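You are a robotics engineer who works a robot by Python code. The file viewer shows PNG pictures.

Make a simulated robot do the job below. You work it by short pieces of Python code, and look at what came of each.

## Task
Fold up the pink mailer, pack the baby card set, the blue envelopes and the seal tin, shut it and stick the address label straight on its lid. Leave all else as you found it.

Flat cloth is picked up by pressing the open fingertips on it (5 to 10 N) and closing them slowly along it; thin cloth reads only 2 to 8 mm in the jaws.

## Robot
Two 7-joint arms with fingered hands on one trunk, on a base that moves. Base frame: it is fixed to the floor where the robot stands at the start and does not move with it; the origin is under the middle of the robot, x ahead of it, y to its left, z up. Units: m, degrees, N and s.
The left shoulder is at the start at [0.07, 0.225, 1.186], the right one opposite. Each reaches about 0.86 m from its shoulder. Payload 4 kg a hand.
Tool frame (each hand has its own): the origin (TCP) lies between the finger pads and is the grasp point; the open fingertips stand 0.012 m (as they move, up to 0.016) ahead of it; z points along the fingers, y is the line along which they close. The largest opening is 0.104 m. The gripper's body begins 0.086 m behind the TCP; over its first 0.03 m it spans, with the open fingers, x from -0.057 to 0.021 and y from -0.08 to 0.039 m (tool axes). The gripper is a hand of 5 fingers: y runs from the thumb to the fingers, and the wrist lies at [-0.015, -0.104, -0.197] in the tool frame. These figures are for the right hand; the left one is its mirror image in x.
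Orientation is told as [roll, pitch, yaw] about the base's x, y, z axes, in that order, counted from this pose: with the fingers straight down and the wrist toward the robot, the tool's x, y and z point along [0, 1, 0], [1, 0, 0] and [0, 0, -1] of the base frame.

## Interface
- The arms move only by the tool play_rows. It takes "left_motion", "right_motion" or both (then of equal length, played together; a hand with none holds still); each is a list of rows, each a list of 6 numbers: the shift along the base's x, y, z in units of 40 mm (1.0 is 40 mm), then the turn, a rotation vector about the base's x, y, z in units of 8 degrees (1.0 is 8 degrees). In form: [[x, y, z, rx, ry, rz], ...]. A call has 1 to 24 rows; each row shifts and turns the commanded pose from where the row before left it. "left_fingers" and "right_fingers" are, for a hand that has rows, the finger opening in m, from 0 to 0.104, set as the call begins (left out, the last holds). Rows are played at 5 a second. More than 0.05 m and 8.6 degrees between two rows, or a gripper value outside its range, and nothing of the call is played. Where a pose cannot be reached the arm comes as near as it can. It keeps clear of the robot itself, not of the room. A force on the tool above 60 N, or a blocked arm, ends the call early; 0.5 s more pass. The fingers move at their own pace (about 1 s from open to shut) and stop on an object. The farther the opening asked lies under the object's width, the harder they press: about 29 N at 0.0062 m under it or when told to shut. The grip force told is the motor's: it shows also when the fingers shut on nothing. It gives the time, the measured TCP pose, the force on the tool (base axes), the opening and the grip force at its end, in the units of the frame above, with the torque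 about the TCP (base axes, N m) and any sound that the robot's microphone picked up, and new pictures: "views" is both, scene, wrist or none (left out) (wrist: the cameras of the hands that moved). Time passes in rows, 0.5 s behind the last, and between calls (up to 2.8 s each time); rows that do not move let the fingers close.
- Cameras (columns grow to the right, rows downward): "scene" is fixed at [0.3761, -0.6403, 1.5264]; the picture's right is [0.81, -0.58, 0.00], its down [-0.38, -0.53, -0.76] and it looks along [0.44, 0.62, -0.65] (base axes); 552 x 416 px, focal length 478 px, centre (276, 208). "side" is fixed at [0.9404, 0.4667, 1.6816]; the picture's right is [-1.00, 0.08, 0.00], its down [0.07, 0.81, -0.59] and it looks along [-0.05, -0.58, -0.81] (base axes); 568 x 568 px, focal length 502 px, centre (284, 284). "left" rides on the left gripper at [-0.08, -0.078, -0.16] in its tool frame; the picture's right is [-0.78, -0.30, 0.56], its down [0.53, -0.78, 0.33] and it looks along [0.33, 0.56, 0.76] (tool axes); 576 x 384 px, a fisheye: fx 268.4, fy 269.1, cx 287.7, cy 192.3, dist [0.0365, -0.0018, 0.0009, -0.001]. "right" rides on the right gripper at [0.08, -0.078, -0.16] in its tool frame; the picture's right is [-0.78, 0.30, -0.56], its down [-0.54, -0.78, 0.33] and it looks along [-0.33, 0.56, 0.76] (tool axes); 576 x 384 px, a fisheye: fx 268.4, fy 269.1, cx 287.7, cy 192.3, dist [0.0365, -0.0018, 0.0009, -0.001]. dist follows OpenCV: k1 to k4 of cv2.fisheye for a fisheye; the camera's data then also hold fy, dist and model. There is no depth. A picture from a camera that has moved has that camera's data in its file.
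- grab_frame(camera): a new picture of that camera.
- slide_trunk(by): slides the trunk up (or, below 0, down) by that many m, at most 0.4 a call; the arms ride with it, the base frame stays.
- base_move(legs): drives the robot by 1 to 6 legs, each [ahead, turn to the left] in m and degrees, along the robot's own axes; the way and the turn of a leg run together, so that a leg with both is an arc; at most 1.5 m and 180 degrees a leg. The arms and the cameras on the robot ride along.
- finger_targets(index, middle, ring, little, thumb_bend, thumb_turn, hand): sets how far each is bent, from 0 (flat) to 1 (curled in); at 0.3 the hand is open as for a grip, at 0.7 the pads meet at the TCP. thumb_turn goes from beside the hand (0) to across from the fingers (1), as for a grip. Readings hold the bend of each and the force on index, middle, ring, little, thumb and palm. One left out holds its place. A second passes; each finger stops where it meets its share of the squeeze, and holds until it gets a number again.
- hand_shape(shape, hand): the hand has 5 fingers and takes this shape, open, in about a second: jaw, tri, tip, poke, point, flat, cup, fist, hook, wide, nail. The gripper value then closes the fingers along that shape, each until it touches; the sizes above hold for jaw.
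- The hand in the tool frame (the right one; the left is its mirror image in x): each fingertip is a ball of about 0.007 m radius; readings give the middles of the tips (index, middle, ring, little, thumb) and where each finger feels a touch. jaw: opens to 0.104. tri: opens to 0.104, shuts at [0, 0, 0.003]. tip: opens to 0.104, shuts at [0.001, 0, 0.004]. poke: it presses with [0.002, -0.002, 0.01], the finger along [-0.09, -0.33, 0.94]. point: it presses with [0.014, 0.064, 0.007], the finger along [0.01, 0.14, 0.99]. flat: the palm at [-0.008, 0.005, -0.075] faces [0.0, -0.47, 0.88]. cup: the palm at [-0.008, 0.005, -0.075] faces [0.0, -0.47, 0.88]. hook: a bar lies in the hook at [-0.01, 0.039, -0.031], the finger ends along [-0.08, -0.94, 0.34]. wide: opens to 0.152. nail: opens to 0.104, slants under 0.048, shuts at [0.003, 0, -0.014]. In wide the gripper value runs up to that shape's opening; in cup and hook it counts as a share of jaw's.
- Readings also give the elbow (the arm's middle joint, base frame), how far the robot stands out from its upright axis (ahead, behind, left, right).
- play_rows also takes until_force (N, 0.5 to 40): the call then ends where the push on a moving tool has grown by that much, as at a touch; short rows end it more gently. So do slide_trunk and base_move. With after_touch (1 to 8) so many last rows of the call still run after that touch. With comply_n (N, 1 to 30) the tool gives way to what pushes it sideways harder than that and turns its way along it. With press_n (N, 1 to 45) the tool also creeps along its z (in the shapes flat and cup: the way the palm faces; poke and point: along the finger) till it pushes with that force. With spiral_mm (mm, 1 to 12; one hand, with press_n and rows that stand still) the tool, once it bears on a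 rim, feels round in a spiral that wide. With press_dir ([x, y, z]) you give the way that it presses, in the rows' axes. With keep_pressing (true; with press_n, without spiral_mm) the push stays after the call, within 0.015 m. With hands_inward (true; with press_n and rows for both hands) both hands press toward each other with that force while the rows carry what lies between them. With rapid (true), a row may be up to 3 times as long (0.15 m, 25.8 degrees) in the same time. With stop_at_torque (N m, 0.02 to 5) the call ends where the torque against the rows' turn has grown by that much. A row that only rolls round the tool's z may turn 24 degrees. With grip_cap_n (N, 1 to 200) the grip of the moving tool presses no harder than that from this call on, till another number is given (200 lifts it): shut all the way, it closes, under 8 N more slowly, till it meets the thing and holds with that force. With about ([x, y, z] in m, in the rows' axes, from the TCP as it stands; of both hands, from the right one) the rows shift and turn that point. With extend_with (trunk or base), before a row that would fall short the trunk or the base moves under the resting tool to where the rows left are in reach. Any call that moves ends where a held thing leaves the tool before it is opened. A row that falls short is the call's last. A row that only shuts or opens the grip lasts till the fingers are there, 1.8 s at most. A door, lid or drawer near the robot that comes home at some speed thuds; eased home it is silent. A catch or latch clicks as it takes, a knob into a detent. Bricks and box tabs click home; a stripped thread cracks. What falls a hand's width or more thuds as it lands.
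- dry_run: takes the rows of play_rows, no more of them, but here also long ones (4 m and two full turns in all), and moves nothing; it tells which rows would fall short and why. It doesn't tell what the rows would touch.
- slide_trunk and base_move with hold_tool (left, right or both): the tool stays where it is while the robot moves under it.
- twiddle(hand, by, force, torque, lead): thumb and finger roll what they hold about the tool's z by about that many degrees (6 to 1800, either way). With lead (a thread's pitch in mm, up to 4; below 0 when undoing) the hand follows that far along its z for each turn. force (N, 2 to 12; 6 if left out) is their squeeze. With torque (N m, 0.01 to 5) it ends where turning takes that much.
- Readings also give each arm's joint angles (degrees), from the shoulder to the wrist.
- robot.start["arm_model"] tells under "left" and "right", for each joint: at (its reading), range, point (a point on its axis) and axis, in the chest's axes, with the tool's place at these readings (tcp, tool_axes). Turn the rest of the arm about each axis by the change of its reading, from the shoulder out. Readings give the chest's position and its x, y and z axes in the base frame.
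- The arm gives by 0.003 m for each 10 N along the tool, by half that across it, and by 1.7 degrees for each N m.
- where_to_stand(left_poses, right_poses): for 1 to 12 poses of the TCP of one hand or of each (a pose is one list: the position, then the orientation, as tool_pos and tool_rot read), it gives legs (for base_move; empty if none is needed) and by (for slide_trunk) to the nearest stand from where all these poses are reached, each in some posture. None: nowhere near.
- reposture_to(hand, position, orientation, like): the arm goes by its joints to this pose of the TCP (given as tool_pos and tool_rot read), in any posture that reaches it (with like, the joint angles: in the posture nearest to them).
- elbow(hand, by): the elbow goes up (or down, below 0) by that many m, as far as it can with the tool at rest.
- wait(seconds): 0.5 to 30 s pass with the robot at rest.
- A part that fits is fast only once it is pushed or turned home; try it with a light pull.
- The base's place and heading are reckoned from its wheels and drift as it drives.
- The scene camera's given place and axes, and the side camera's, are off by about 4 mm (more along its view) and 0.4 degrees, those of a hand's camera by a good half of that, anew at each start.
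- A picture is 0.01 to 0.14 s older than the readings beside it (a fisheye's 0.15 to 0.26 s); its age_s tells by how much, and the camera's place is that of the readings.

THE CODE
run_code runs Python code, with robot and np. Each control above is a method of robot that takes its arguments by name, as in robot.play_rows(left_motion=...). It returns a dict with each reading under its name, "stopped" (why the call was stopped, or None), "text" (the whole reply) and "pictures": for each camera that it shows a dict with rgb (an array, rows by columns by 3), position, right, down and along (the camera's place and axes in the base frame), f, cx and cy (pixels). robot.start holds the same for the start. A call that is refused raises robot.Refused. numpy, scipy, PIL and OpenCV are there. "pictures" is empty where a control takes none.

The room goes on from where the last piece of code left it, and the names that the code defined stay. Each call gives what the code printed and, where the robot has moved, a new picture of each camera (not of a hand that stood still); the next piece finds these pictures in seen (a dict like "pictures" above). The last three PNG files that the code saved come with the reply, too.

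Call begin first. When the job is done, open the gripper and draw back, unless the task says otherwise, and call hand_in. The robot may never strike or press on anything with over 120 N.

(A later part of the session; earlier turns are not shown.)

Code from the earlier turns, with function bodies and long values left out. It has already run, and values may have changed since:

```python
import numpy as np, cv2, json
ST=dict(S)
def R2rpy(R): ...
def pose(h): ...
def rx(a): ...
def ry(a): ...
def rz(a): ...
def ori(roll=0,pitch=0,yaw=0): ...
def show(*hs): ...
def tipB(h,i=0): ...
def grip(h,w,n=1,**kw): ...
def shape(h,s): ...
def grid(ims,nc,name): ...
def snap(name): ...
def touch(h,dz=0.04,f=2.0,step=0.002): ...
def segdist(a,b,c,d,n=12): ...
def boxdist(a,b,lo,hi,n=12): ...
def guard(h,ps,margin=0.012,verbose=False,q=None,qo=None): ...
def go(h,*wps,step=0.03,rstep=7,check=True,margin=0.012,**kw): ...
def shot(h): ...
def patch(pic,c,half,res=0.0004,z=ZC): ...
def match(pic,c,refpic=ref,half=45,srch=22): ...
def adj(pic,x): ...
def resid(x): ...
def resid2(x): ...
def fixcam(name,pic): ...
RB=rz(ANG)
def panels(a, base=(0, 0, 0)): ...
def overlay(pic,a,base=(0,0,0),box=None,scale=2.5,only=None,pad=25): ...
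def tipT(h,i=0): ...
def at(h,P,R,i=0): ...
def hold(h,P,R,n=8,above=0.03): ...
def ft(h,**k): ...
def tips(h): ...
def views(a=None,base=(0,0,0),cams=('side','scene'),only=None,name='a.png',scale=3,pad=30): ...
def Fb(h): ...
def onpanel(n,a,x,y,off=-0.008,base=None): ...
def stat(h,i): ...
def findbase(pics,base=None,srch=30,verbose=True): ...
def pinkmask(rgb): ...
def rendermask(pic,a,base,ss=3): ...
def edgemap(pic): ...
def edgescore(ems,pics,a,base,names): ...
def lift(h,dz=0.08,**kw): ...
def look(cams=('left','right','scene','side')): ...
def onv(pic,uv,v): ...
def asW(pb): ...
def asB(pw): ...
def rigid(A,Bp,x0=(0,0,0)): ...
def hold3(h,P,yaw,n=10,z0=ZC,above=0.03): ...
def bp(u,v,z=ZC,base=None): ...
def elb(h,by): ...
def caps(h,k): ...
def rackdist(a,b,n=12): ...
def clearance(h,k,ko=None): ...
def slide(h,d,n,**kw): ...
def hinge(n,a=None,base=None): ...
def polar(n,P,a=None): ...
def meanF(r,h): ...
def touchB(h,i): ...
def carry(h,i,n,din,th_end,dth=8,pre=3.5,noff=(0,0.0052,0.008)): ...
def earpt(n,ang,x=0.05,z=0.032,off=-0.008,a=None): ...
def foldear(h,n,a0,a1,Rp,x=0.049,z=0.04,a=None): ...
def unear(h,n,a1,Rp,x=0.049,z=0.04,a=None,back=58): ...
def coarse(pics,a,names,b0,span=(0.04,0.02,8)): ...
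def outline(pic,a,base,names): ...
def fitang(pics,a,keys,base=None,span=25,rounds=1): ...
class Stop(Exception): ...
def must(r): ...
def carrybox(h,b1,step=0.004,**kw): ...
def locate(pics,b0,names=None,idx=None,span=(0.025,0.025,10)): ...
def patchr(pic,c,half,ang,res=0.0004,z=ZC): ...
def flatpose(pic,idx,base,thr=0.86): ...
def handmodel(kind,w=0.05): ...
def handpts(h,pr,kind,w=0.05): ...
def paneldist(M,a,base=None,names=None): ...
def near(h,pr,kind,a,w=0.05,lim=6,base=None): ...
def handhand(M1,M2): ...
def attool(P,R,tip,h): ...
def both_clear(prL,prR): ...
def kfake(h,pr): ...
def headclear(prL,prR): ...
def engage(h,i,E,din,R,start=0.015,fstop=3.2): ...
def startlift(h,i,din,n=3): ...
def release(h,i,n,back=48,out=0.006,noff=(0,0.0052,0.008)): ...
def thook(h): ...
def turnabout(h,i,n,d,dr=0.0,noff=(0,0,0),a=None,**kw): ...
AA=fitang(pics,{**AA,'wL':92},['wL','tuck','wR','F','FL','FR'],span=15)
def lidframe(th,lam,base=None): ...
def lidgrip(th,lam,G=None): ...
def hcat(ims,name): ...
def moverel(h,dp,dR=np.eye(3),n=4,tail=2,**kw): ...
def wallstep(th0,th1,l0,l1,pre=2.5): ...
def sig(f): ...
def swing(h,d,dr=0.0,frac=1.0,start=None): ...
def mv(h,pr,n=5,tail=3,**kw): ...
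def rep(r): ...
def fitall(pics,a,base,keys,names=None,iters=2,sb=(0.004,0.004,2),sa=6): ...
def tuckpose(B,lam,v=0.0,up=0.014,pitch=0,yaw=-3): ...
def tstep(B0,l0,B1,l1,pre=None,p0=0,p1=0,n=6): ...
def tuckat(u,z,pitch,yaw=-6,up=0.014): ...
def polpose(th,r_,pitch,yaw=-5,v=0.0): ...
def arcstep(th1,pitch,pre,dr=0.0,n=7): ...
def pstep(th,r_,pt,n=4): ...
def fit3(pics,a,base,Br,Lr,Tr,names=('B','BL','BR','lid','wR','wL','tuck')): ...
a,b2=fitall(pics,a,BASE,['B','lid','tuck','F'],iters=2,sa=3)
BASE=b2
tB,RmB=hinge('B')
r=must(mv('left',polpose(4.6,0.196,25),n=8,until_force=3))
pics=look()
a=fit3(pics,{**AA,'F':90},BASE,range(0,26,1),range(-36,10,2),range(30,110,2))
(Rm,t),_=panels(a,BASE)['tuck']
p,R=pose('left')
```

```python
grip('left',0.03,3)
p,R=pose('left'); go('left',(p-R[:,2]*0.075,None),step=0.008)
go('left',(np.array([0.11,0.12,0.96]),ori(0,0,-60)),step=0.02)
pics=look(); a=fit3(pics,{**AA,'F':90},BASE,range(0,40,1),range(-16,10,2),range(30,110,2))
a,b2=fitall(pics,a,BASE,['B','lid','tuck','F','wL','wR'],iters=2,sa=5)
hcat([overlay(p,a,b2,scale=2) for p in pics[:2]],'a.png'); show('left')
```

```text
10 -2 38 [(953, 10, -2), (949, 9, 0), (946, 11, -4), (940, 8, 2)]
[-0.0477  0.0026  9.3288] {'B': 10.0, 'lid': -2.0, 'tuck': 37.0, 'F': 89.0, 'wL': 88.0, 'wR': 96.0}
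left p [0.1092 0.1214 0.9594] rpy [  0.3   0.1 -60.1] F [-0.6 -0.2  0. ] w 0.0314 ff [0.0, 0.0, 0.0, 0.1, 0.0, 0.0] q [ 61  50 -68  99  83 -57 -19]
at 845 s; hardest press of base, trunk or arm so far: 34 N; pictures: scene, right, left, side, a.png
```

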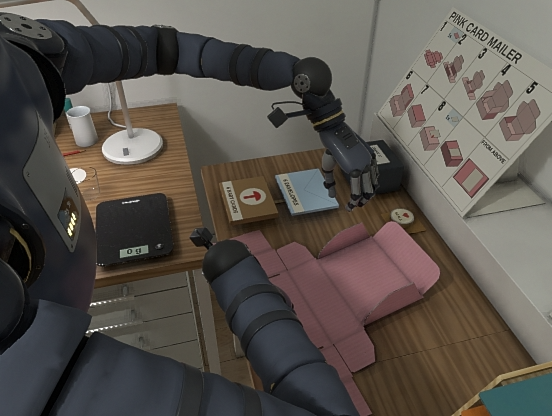

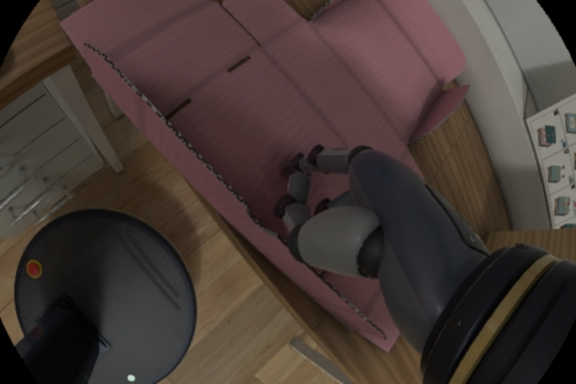

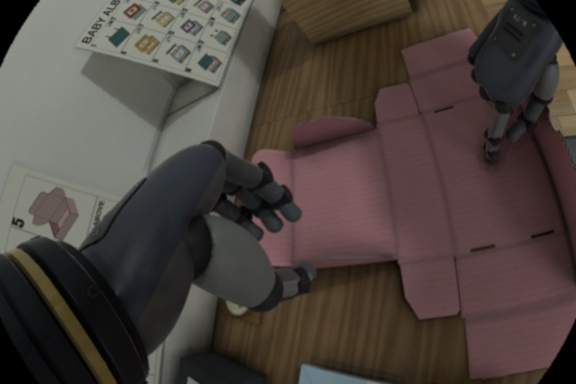

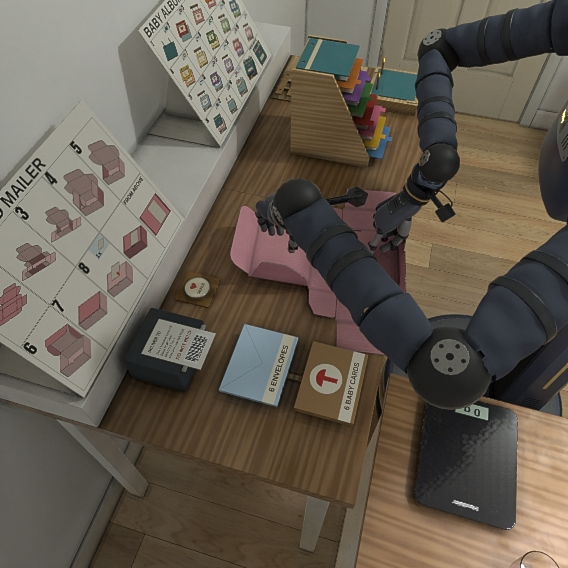

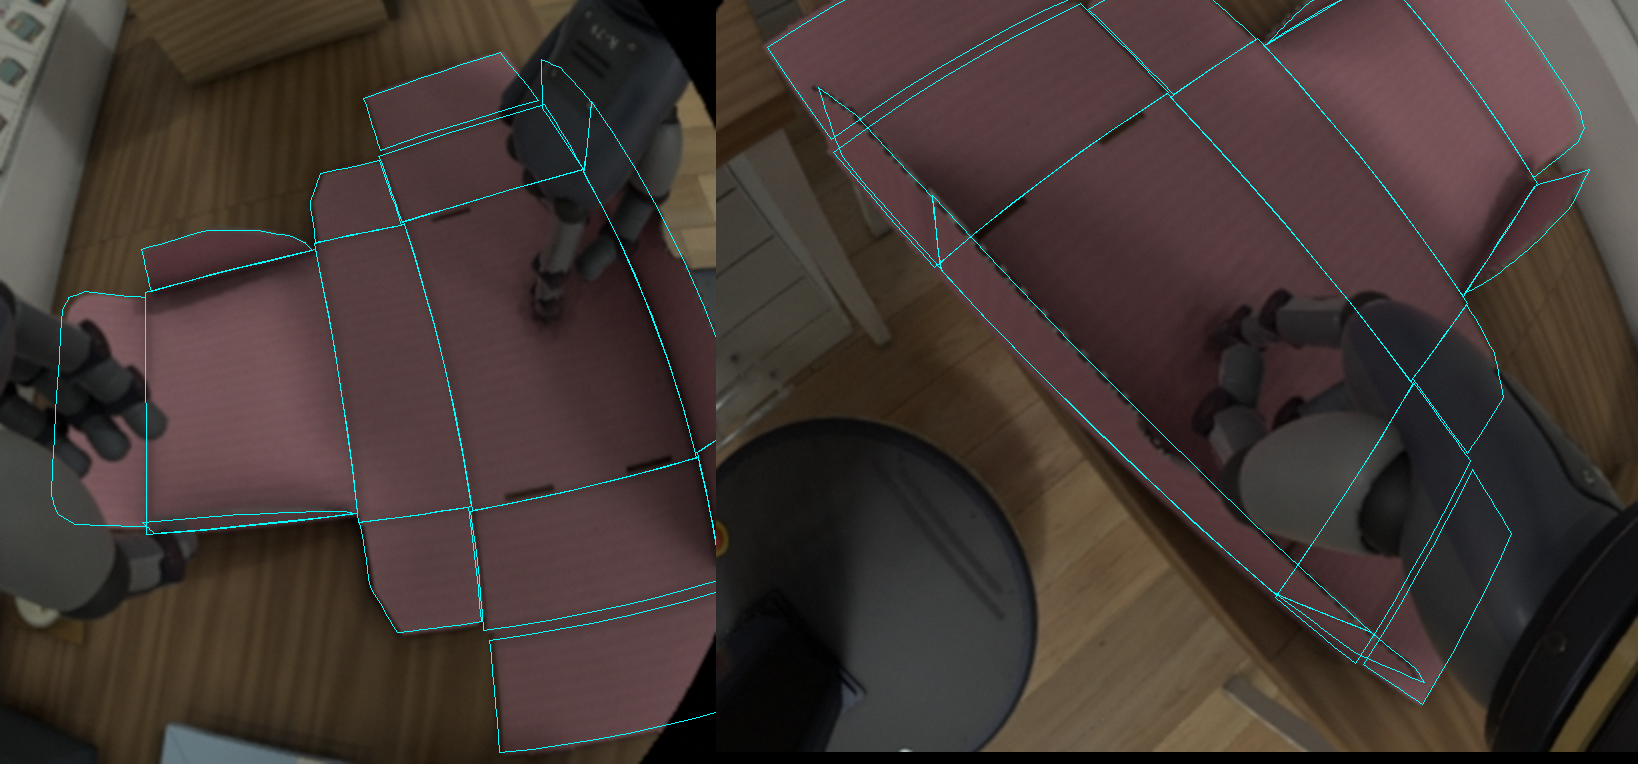

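```python
BASE=b2; AA.update({k:a[k] for k in ['B','lid','tuck','wL','wR']}); Qb=rz(BASE[2]); tB,RmB=hinge('B'); axB=-RmB[:,1]
G_l=(np.array([0.048,0.0875,0.0142]),ry(12)@np.diag([1.,-1,-1]))
for B,lam in[(7,5),(30,28),(55,53),(53,25),(50,-5),(75,-5),(100,-5),(120,15),(137,32)]:
    pr=lidgrip(B,lam); a_={**AA,'B':B,'lid':lam-B}
    print(B,lam,np.round(pr[0],3),np.round(R2rpy(pr[1])),both_clear(pr,pose('right'))[:5],near('left',pr,'jaw',a_,w=0.004,lim=8), handhand(handpts('left',pr,'jaw',0.004),handpts('right',pose('right'),'point')))
```

```text
7 5 [0.111 0.117 0.827] [ -7.   0. -81.] (78, ('palm', 'table'), np.float64(0.0), np.float64(0.0), [54, 37, -69, 69, 101, -63, -62]) {'lid': (np.float64(-0.5), 'M3.0'), 'wL': (np.float64(0.1), 'T3.0')} 171
30 28 [0.092 0.114 0.868] [ 16.   0. -81.] (78, ('palm', 'table'), np.float64(0.0), np.float64(0.0), [51, 51, -72, 99, 78, -43, -47]) {'lid': (np.float64(-0.5), 'M3.0'), 'wL': (np.float64(0.1), 'T3.0')} 141
55 53 [0.056 0.108 0.9  ] [ 41.   0. -81.] (78, ('palm', 'table'), np.float64(0.0), np.float64(0.0), [40, 59, -72, 122, 26, -34, -16]) {'lid': (np.float64(-0.5), 'M3.0'), 'wL': (np.float64(0.1), 'T3.0')} 96
53 25 [0.077 0.112 0.885] [ 13.   0. -81.] (78, ('palm', 'table'), np.float64(0.0), np.float64(0.0), [52, 52, -72, 102, 80, -46, -44]) {'lid': (np.float64(-0.5), 'M3.0'), 'wL': (np.float64(0.1), 'T3.0')} 137
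50 -5 [0.091 0.114 0.86 ] [-17.   0. -81.] (78, ('palm', 'table'), np.float64(0.0), np.float64(0.0), [56, 36, -69, 68, 106, -72, -57]) {'lid': (np.float64(-0.5), 'M3.0'), 'wL': (np.float64(0.1), 'T3.0')} 158
75 -5 [0.067 0.11  0.873] [-17.   0. -81.] (78, ('palm', 'table'), np.float64(0.0), np.float64(0.0), [55, 40, -69, 77, 106, -70, -52]) {'lid': (np.float64(-0.5), 'M3.0'), 'wL': (np.float64(0.1), 'T3.0')} 139
100 -5 [0.04  0.106 0.874] [-17.   0. -81.] (78, ('palm', 'table'), np.float64(0.0001), np.float64(0.0), [54, 44, -70, 84, 105, -67, -49]) {'lid': (np.float64(-0.5), 'M3.0'), 'wL': (np.float64(0.1), 'T3.0')} 117
120 15 [0.014 0.101 0.882] [  3.   0. -81.] (78, ('palm', 'table'), np.float64(0.0), np.float64(0.0), [50, 55, -72, 109, 84, -50, -38]) {'lid': (np.float64(-0.5), 'M3.0'), 'wL': (np.float64(0.1), 'T3.0')} 89
137 32 [-0.01   0.097  0.882] [ 20.   0. -81.] (67, ('palm', 'right palm'), np.float64(0.0), np.float64(0.0), [45, 61, -75, 124, 52, -40, -22]) {'lid': (np.float64(-0.5), 'M3.0'), 'wL': (np.float64(0.1), 'T3.0')} 67
at 845 s; hardest press of base, trunk or arm so far: 34 N; pictures: none, as the robot has not moved
```

```python
grip('left',0.026,3,grip_cap_n=200)
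pr=lidgrip(7,5); go('left',(pr[0]-pr[1][:,2]*0.075,pr[1]),step=0.02); must(go('left',pr,step=0.008,until_force=3))
r=grip('left',0.0,9); rep(r); print(ST['left_finger forces'],ST['left_grip_force'],pose('left')[0]-pr[0])
CUR=[7,5]
def adm(r,B,c=0.00025,dead=2.0):
    F=meanF(r,'left')@Qb; w=np.array([np.cos(np.radians(B)),0,np.sin(np.radians(B))]); fa=F@w; d=np.zeros(3)
    if abs(fa)>dead: d+=w*np.clip(fa*c,-0.002,0.002)
    if abs(F[1])>dead: d+=np.array([0,np.clip(F[1]*c,-0.002,0.002),0])
    return d,fa,F@[-w[2],0,w[0]],F[1]
def wstep(B,lam,n=4):
    a,b=lidgrip(*CUR),lidgrip(B,lam); r=must(moverel('left',b[0]-a[0],b[1]@a[1].T,n=n,tail=3)); CUR[:]=[B,lam]
    for j in range(4):
        d,fa,fn,fv=adm(r,B); M=np.array(ST['left_moment'])@RB@Qb
        print('  ' if j else '%d %d'%(B,lam),'along %.1f norm %.1f v %.1f'%(fa,fn,fv),'M',np.round(M,2),'ff',ST['left_finger forces'][:5],'R',np.round(meanF(r,'right')@Qb,1),np.round(pose('left')[0]-b[0],4))
        if max(abs(fa),abs(fv))<3: break
        r=must(moverel('left',Qb@d,n=1,tail=3))
    if max(abs(fa),abs(fn),abs(fv))>9: raise Stop('force')
for B in(17,27,37,47,57): wstep(B,B-2)
pics=look(); a=fit3(pics,{**AA,'F':90},BASE,range(44,70,2),range(-16,16,2),range(30,50,2))
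hcat([overlay(p,a,BASE,scale=2) for p in pics[:2]],'a.png')
```

```text
L [ 0.2 -0.6  0.3] M [ 0.02  0.03 -0.18] R [-1.2 -1.3 17.7] [-0.0468 -0.0005  0.8081] [14.2967  0.1142  0.0887]
[15.0, 4.8, 5.8, 2.2, 27.1, 0.0] 28.8 [0.00084489 0.0013541  0.00213186]
17 15 along -1.2 norm 0.1 v -2.1 M [-0.    0.02 -0.21] ff [15.2, 4.7, 6.4, 1.3, 25.9] R [-0.9 -1.  17.4] [0.0016 0.0012 0.0024]
27 25 along -3.2 norm -0.9 v -1.4 M [ 0.06  0.03 -0.15] ff [15.4, 4.1, 6.0, 1.0, 25.6] R [-0.4 -0.4 17.8] [0.0008 0.0013 0.0031]
   along -1.4 norm -0.4 v -1.8 M [ 0.07  0.02 -0.18] ff [15.9, 3.9, 5.6, 2.2, 26.0] R [-1.2 -1.2 18.1] [0.0006 0.0012 0.003 ]
37 35 along -1.6 norm -0.5 v -0.3 M [ 0.12  0.01 -0.18] ff [15.5, 3.7, 4.2, 3.0, 26.6] R [-0.6 -0.2 17.6] [ 0.0009 -0.      0.0019]
47 45 along -1.2 norm -1.1 v 0.3 M [ 0.18  0.   -0.17] ff [15.1, 3.7, 4.1, 4.0, 27.1] R [-0.7 -0.7 18.3] [-0.0005  0.0015  0.001 ]
57 55 along -3.1 norm -1.4 v -0.7 M [ 0.22 -0.01 -0.1 ] ff [15.6, 3.5, 4.2, 3.7, 26.1] R [-0.4 -0.4 17.4] [-0.0002  0.0007  0.0006]
   along -1.6 norm -1.2 v -0.6 M [ 0.18 -0.02 -0.12] ff [15.7, 2.7, 4.3, 3.7, 26.0] R [ 0.3  0.1 17.6] [-0.0003  0.001   0.0014]
52 6 38 [(922, 52, 6), (919, 54, 4), (916, 56, 0), (915, 52, 8)]
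at 863 s; hardest press of base, trunk or arm so far: 34 N; pictures: scene, left, side, a.png
```

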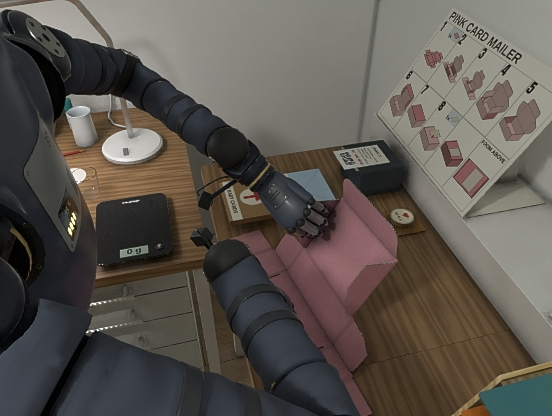

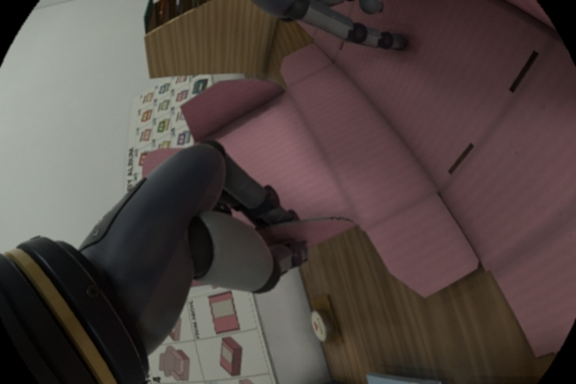

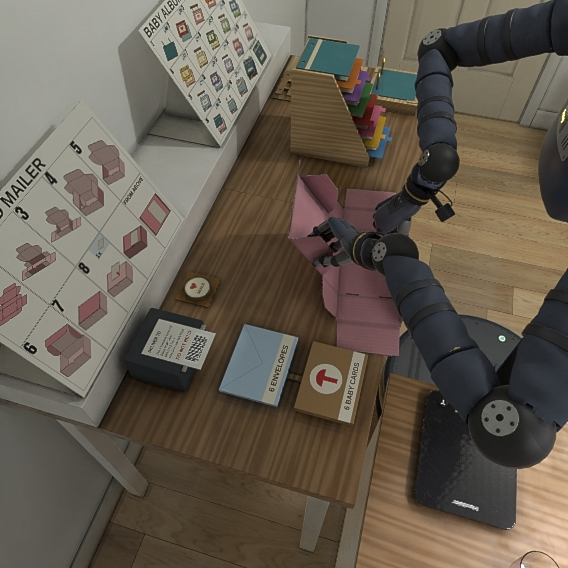

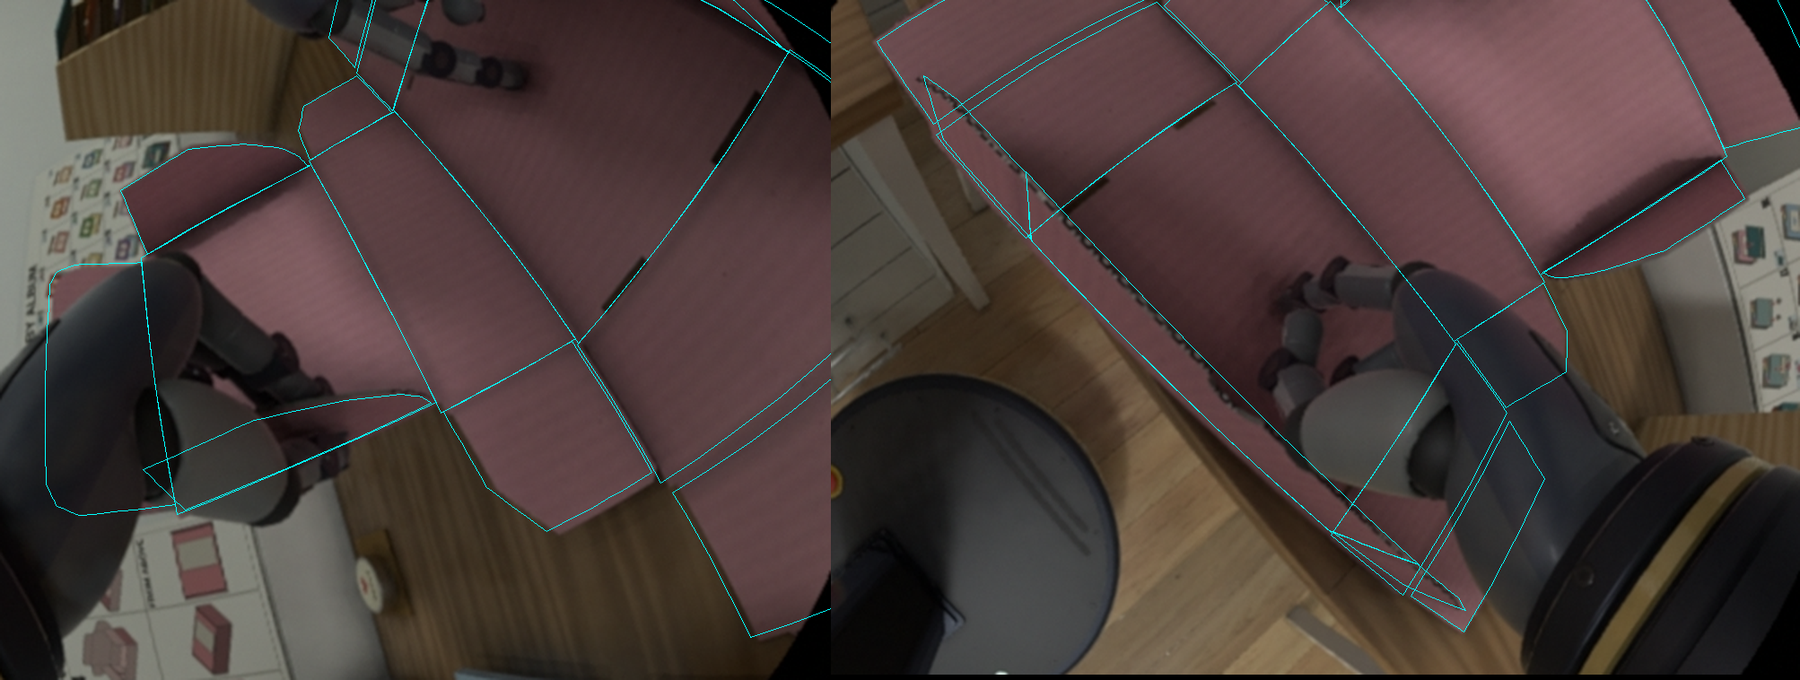

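```python
for B,lam in((56,45),(55,35),(54,25),(54,15),(54,5)): wstep(B,lam)
pics=look(); a=fit3(pics,{**AA,'F':90},BASE,range(30,70,2),range(-60,10,2),range(30,50,2))
hcat([overlay(p,a,BASE,scale=2) for p in pics[:2]],'a.png')
```

```text
56 45 along -1.0 norm -1.1 v -0.5 M [ 0.16 -0.05 -0.15] ff [15.6, 3.3, 3.3, 4.6, 26.2] R [-0.4 -0.  18. ] [0.0006 0.0022 0.0015]
55 35 along -1.1 norm -1.7 v 0.3 M [ 0.15 -0.19 -0.14] ff [15.0, 3.1, 3.5, 4.8, 26.4] R [ 0.5  0.3 17.6] [0.0005 0.0012 0.0011]
54 25 along 2.3 norm -2.3 v -0.5 M [ 0.08 -0.2  -0.17] ff [15.7, 3.6, 3.1, 3.7, 25.8] R [-0.9 -0.4 18.8] [0.0017 0.0013 0.0015]
54 15 along 4.2 norm -3.2 v 1.7 M [ 0.09 -0.23 -0.21] ff [15.0, 2.8, 3.2, 4.7, 26.9] R [-0.6 -0.1 18.9] [0.0027 0.0011 0.0017]
   along 2.8 norm -3.0 v 1.8 M [ 0.1  -0.19 -0.19] ff [15.1, 2.9, 2.8, 4.9, 26.4] R [-1.6 -0.7 18.8] [0.003  0.001  0.0016]
54 5 along 3.3 norm -3.1 v 1.7 M [ 0.09 -0.16 -0.27] ff [15.4, 2.8, 2.2, 5.7, 27.1] R [-1.7 -0.9 18.4] [0.0021 0.0005 0.0035]
   along 3.5 norm -2.5 v 2.4 M [ 0.07 -0.14 -0.26] ff [15.4, 2.8, 3.4, 5.8, 27.2] R [-2.3 -0.9 18.6] [0.0025 0.0005 0.0032]
   along 1.4 norm -2.4 v 1.5 M [ 0.05 -0.13 -0.23] ff [15.5, 2.9, 3.5, 5.8, 26.7] R [-1.3 -0.3 18.3] [0.0024 0.0006 0.0034]
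48 -36 34 [(836, 48, -36), (831, 48, -38), (830, 46, -32), (830, 50, -40)]
at 875 s; hardest press of base, trunk or arm so far: 34 N; pictures: scene, right, left, side, a.png
```

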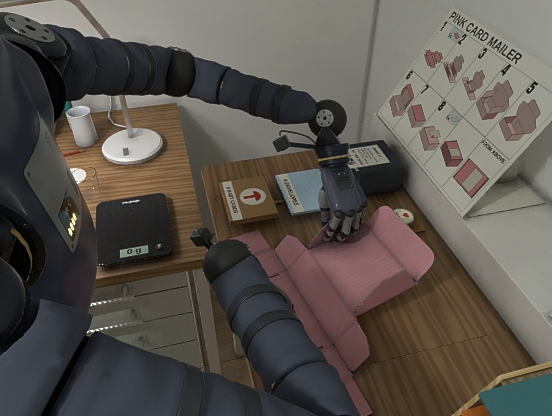

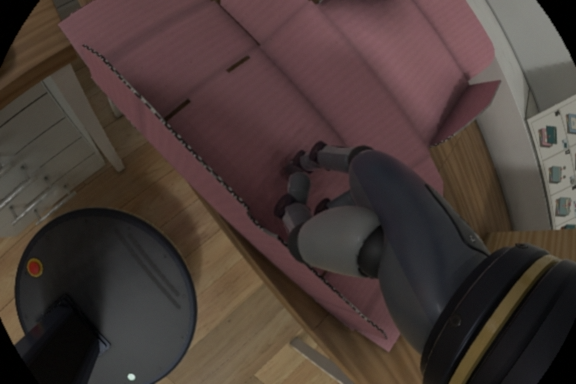

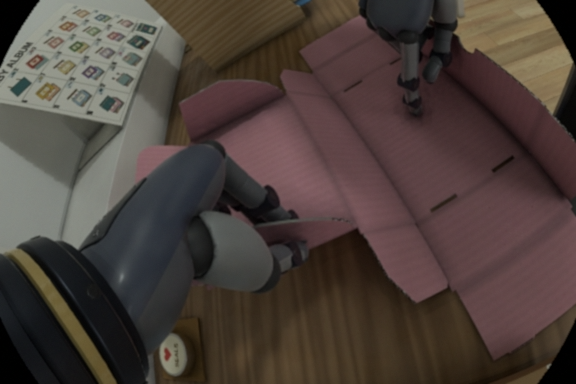

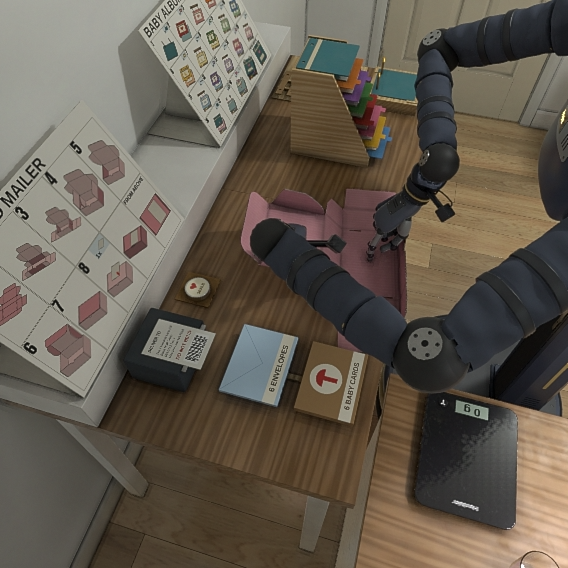

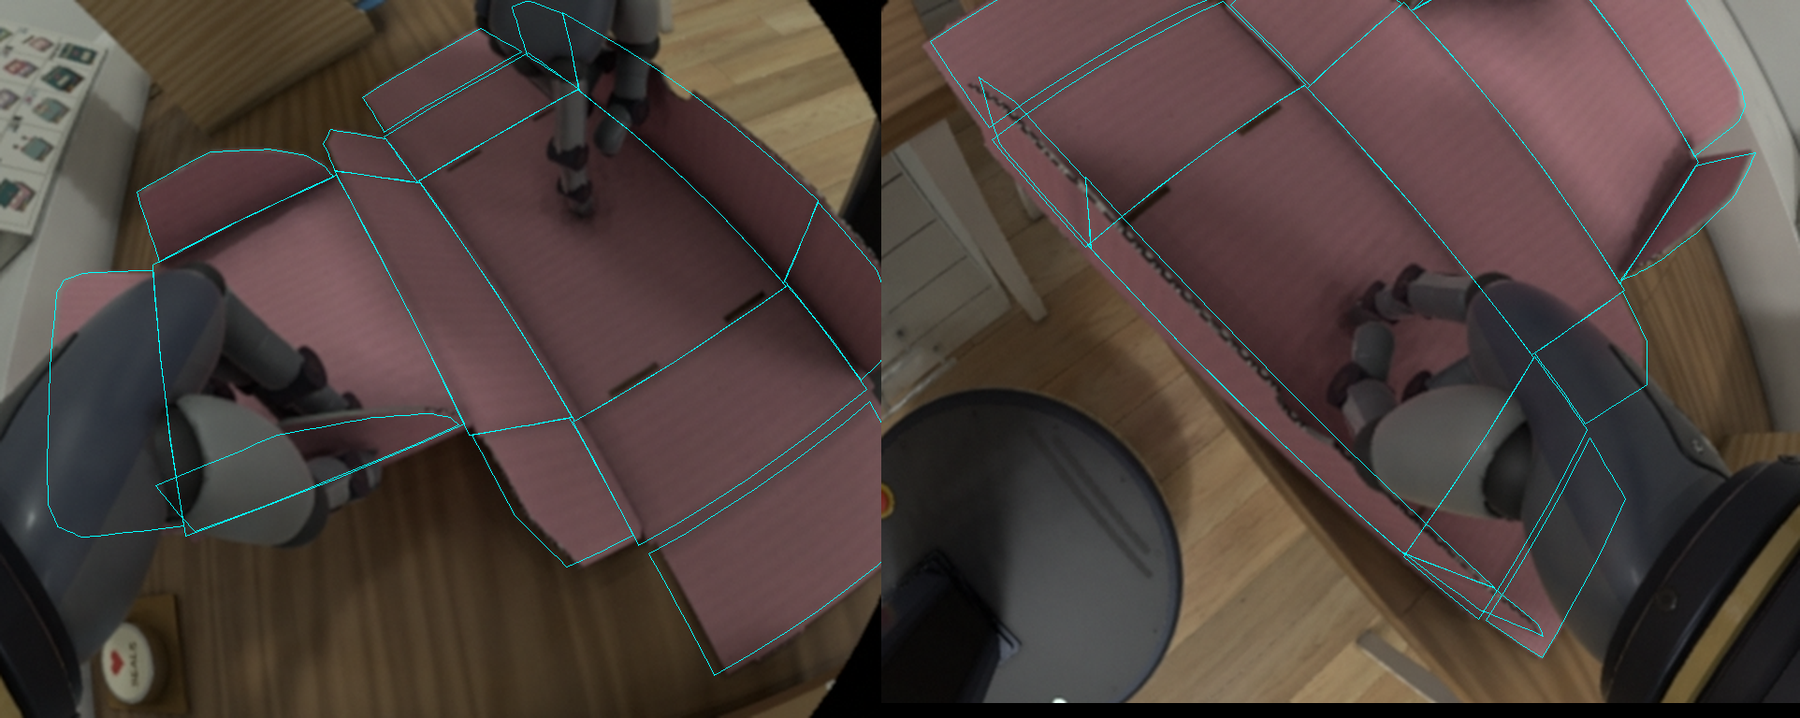

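```python
for B,lam in((62,0),(72,-4),(82,-5),(92,-5),(102,-5)): wstep(B,lam)
pics=look(); a=fit3(pics,{**AA,'F':90},BASE,range(84,112,2),range(-116,-80,2),range(30,50,2))
a,b2=fitall(pics,a,BASE,['B','lid','F'],iters=2,sa=4)
hcat([overlay(p,a,b2,scale=2) for p in pics[:2]],'a.png')
```

```text
62 0 along 3.2 norm -3.3 v 1.6 M [ 0.03 -0.12 -0.2 ] ff [15.7, 2.9, 4.3, 5.8, 27.0] R [-1.7 -1.2 17.5] [0.0028 0.0022 0.0045]
   along 2.7 norm -2.9 v 2.5 M [ 0.03 -0.14 -0.22] ff [15.6, 2.8, 4.3, 5.6, 27.1] R [-1.7 -1.5 17.7] [0.0024 0.0005 0.0046]
72 -4 along 3.0 norm -3.1 v 1.7 M [ 0.07 -0.03 -0.23] ff [16.2, 2.7, 4.1, 5.8, 26.9] R [-2.2 -1.3 17.9] [0.0029 0.0019 0.0049]
82 -5 along 3.1 norm -3.1 v 1.6 M [-0.    0.01 -0.19] ff [16.7, 2.7, 3.1, 5.7, 27.3] R [-1.5 -1.  18. ] [0.0032 0.0034 0.006 ]
   along 1.4 norm -2.5 v 1.3 M [ 0.02 -0.03 -0.28] ff [16.4, 3.0, 3.9, 7.1, 28.2] R [-1.5 -0.9 18. ] [0.0032 0.0034 0.0062]
92 -5 along 2.4 norm -2.9 v 2.5 M [ 0.03 -0.   -0.23] ff [16.8, 3.2, 2.4, 6.1, 28.8] R [-1.3 -1.1 18.2] [0.0018 0.0021 0.0055]
102 -5 along 2.5 norm -2.7 v 1.9 M [-0.01  0.04 -0.24] ff [16.8, 3.1, 3.0, 6.4, 28.7] R [-1.2 -1.  18. ] [0.0022 0.0015 0.0054]
100 -100 32 [(827, 100, -100), (822, 100, -102), (817, 98, -98), (814, 98, -100)]
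[-0.0492  0.0031 10.3288] {'B': 100.0, 'lid': -100.0, 'F': 90.0}
at 885 s; hardest press of base, trunk or arm so far: 34 N; pictures: scene, left, side, a.png
```

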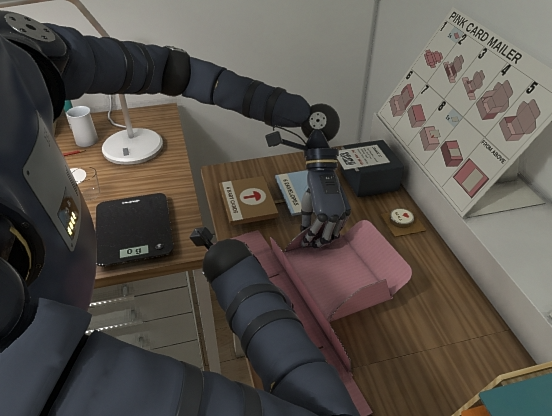

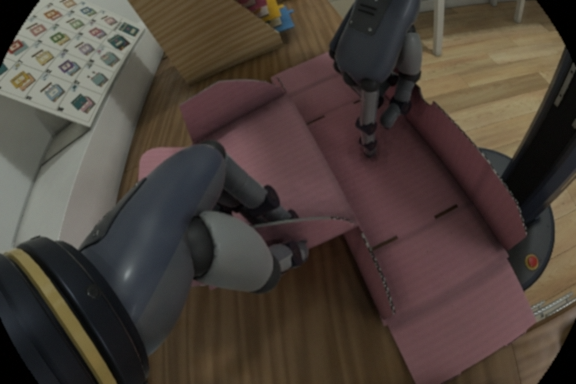

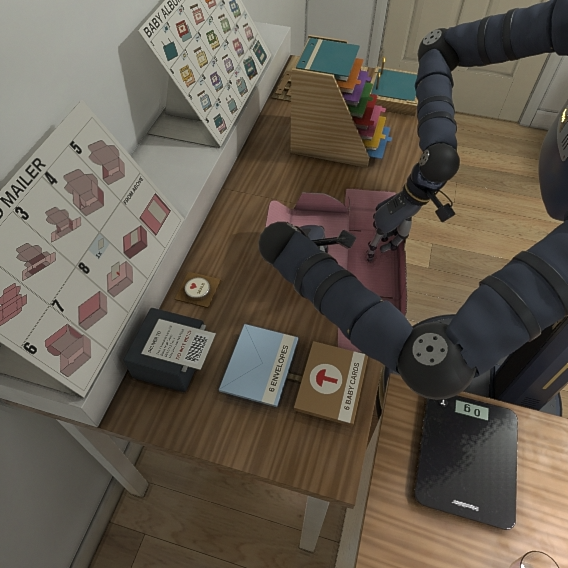

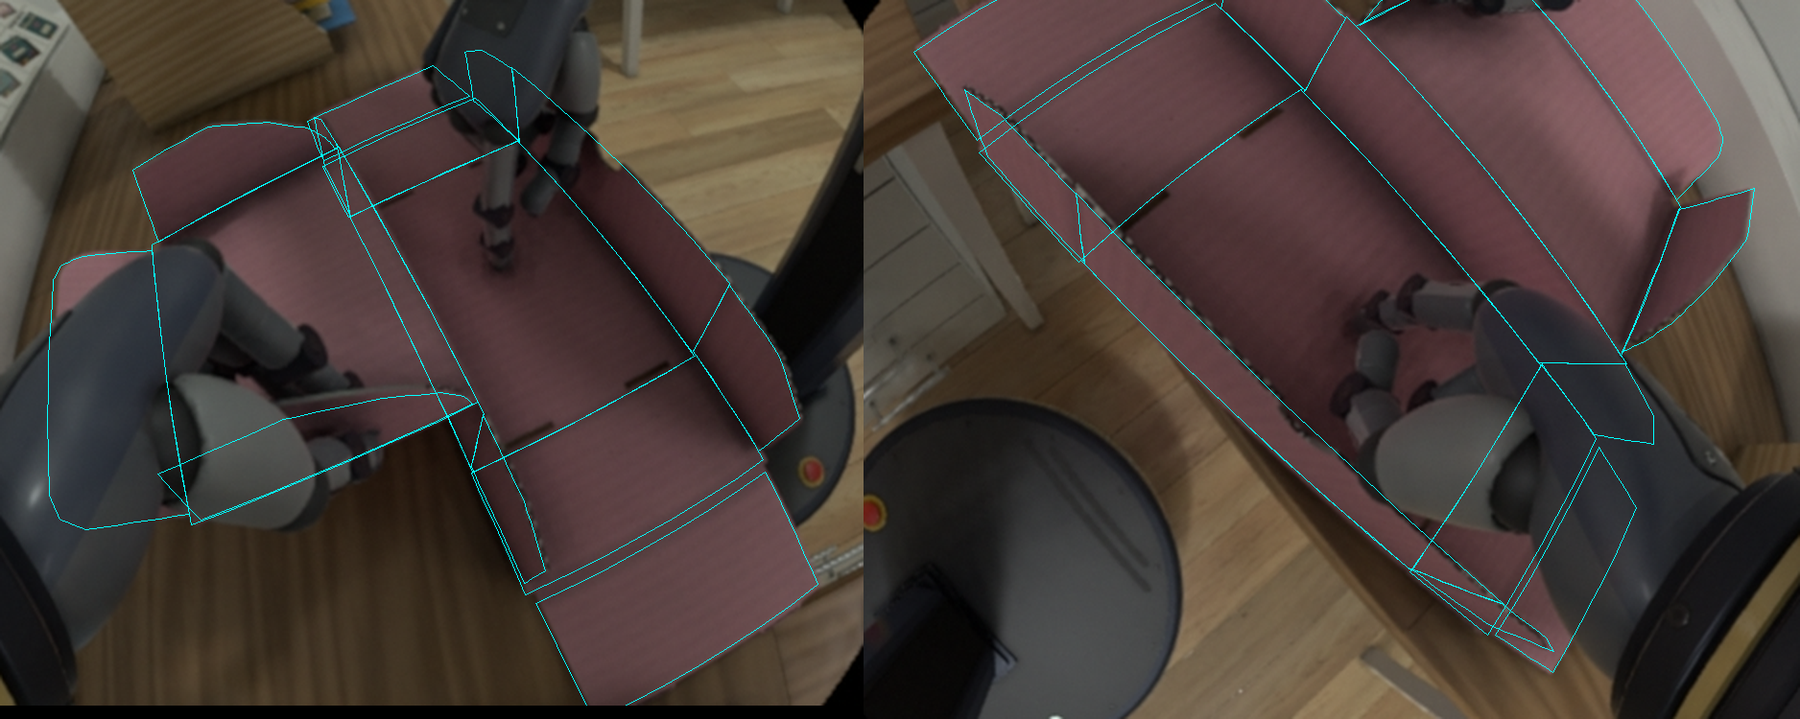

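```python
for B,lam in((112,2),(122,9),(132,17),(139,22)): wstep(B,lam)
pics=look(); a=fit3(pics,{**AA,'F':90},b2,range(124,150,2),range(-130,-96,2),range(30,50,2))
a,b2=fitall(pics,a,b2,['B','lid','F'],iters=2,sa=4)
hcat([overlay(p,a,b2,scale=2) for p in pics[:2]],'a.png')
```

```text
112 2 along 2.8 norm -2.5 v 1.9 M [ 0.05  0.03 -0.16] ff [17.0, 3.1, 3.9, 4.7, 27.7] R [-0.4 -1.3 17.1] [0.0011 0.0016 0.005 ]
122 9 along 1.7 norm -2.6 v 0.3 M [ 0.05  0.03 -0.25] ff [15.5, 4.0, 3.4, 5.5, 27.6] R [-1.3 -0.6 18.2] [0.     0.0013 0.0056]
132 17 along 2.5 norm -2.9 v 0.9 M [ 0.11  0.05 -0.22] ff [15.5, 3.9, 2.4, 5.7, 27.9] R [ 0.1 -0.3 16.7] [-0.0002  0.0007  0.006 ]
139 22 along 2.4 norm -2.9 v 2.2 M [ 0.14  0.13 -0.16] ff [15.2, 3.7, 2.9, 4.8, 27.6] R [-0.6 -1.  18.9] [-0.0012  0.0011  0.006 ]
136 -114 40 [(899, 136, -114), (897, 136, -112), (895, 136, -110), (883, 138, -114)]
[-0.0487  0.0031 10.0788] {'B': 137.0, 'lid': -114.0, 'F': 90.0}
at 893 s; hardest press of base, trunk or arm so far: 34 N; pictures: scene, right, left, side, a.png
```

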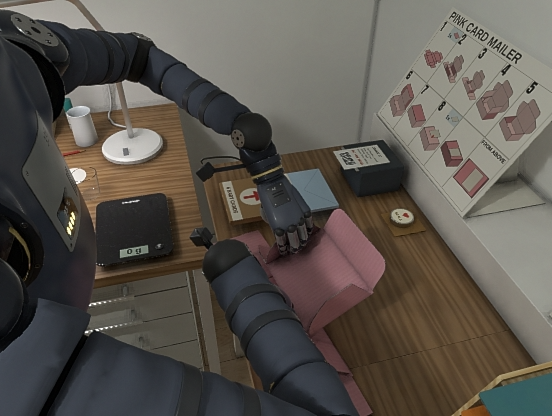

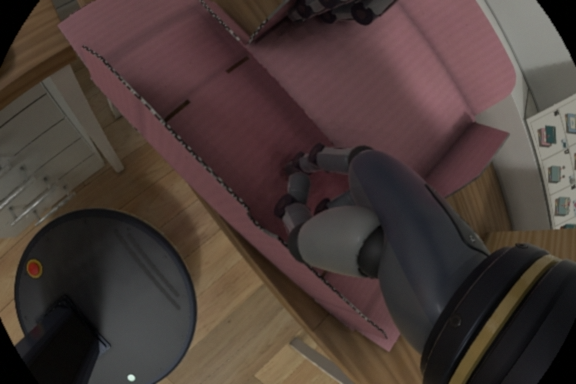

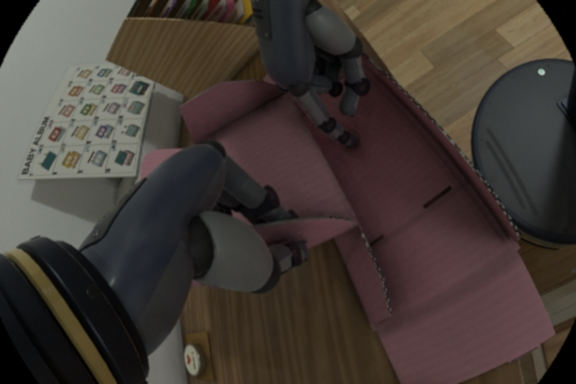

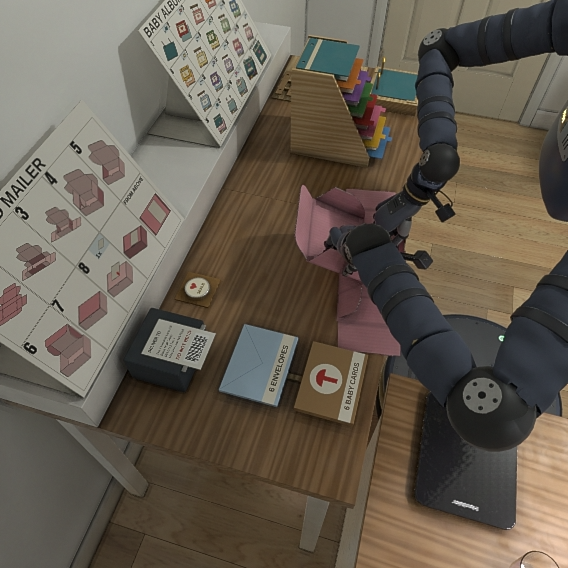

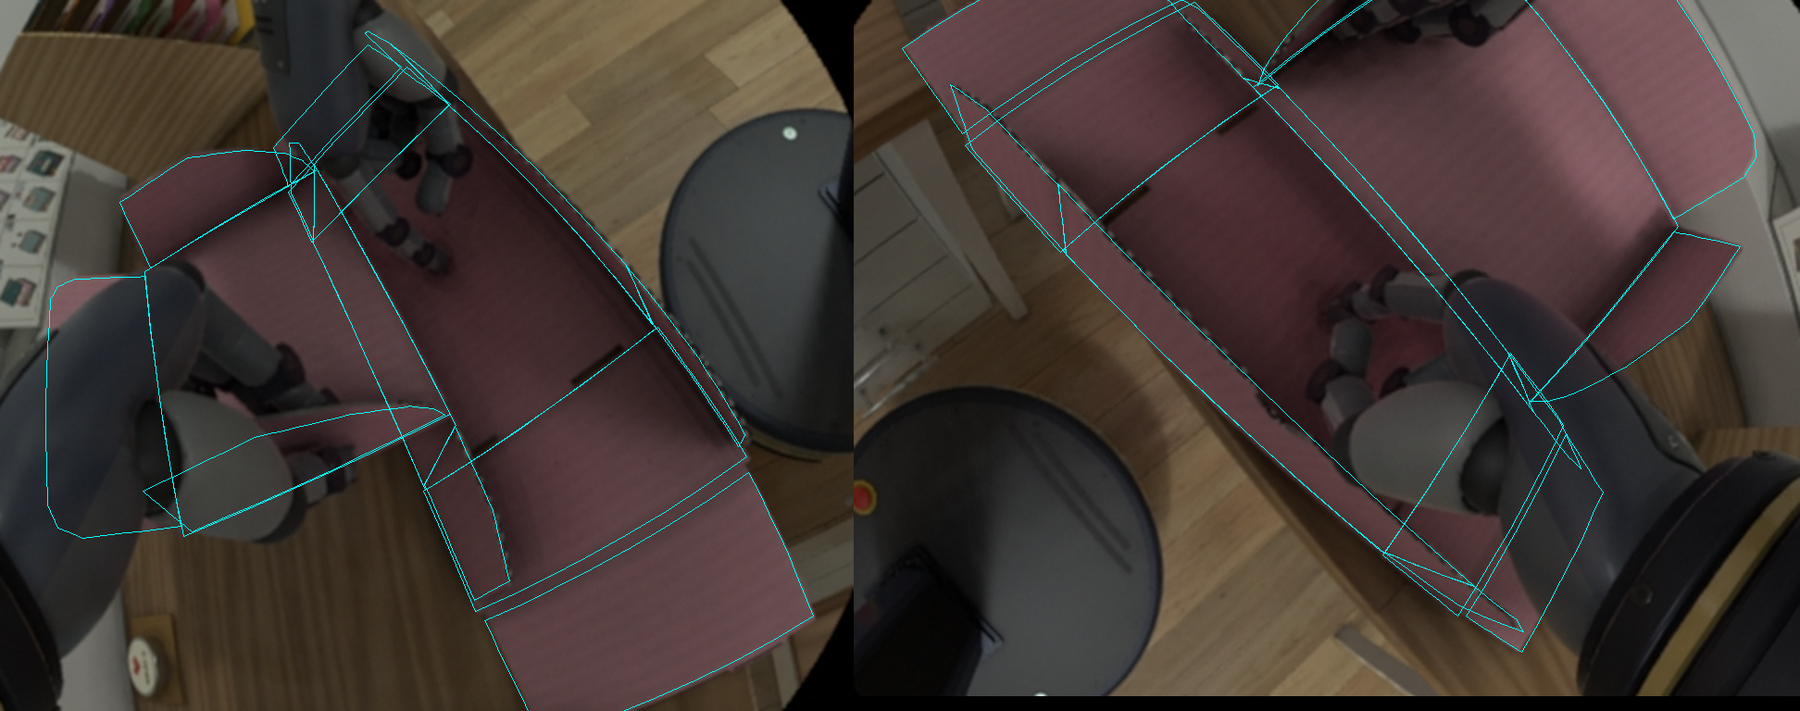

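```python
for B,lam in((128,21),(116,19),(105,18),(95,17)): wstep(B,lam)
grip('left',0.028,7)
p,R=pose('left'); go('left',(p-R[:,2]*0.075,None),step=0.01)
go('left',(np.array([0.05,0.16,1.0]),ori(0,0,-60)),step=0.02)
BASE=b2
pics=look(); a=fit3(pics,{**AA,'F':90},b2,range(76,106,2),range(-96,-50,2),range(30,50,2))
a,b2=fitall(pics,a,b2,['B','lid','F','wL','wR','BL','BR','FL','FR'],iters=2,sa=5)
hcat([overlay(p,a,b2,scale=2) for p in pics[:2]],'a.png')
```

```text
128 21 along 2.1 norm -1.3 v -0.2 M [ 0.11  0.09 -0.25] ff [15.4, 3.8, 3.7, 4.9, 27.1] R [-1.4 -1.  18.6] [-0.002   0.0012  0.0052]
116 19 along 3.0 norm -0.8 v -1.3 M [ 0.08  0.15 -0.23] ff [15.7, 4.0, 3.9, 4.7, 26.9] R [-1.3 -1.1 18.6] [0.0006 0.0007 0.0045]
   along 2.1 norm -1.0 v -1.4 M [ 0.07  0.04 -0.23] ff [15.5, 4.0, 4.0, 4.6, 26.7] R [-1.6 -0.8 19. ] [0.0005 0.0007 0.005 ]
105 18 along 1.0 norm -0.0 v -0.7 M [ 0.09  0.05 -0.22] ff [14.9, 3.7, 4.0, 4.6, 26.5] R [-1.6 -0.9 19.2] [-0.      0.0022  0.0061]
95 17 along -1.2 norm 0.3 v -0.6 M [ 0.07  0.01 -0.2 ] ff [14.5, 3.5, 4.0, 3.8, 25.5] R [-1.7 -0.6 19.2] [0.0005 0.0013 0.0048]
90 -80 32 [(944, 90, -80), (941, 88, -78), (933, 90, -82), (930, 90, -78)]
[-0.0492  0.0026 10.0788] {'B': 90.0, 'lid': -80.0, 'F': 90.0, 'wL': 86.0, 'wR': 95.0, 'BL': 0.0, 'BR': 0.0, 'FL': -3.0, 'FR': -5.0}
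at 907 s; hardest press of base, trunk or arm so far: 34 N; pictures: scene, right, left, side, a.png
```

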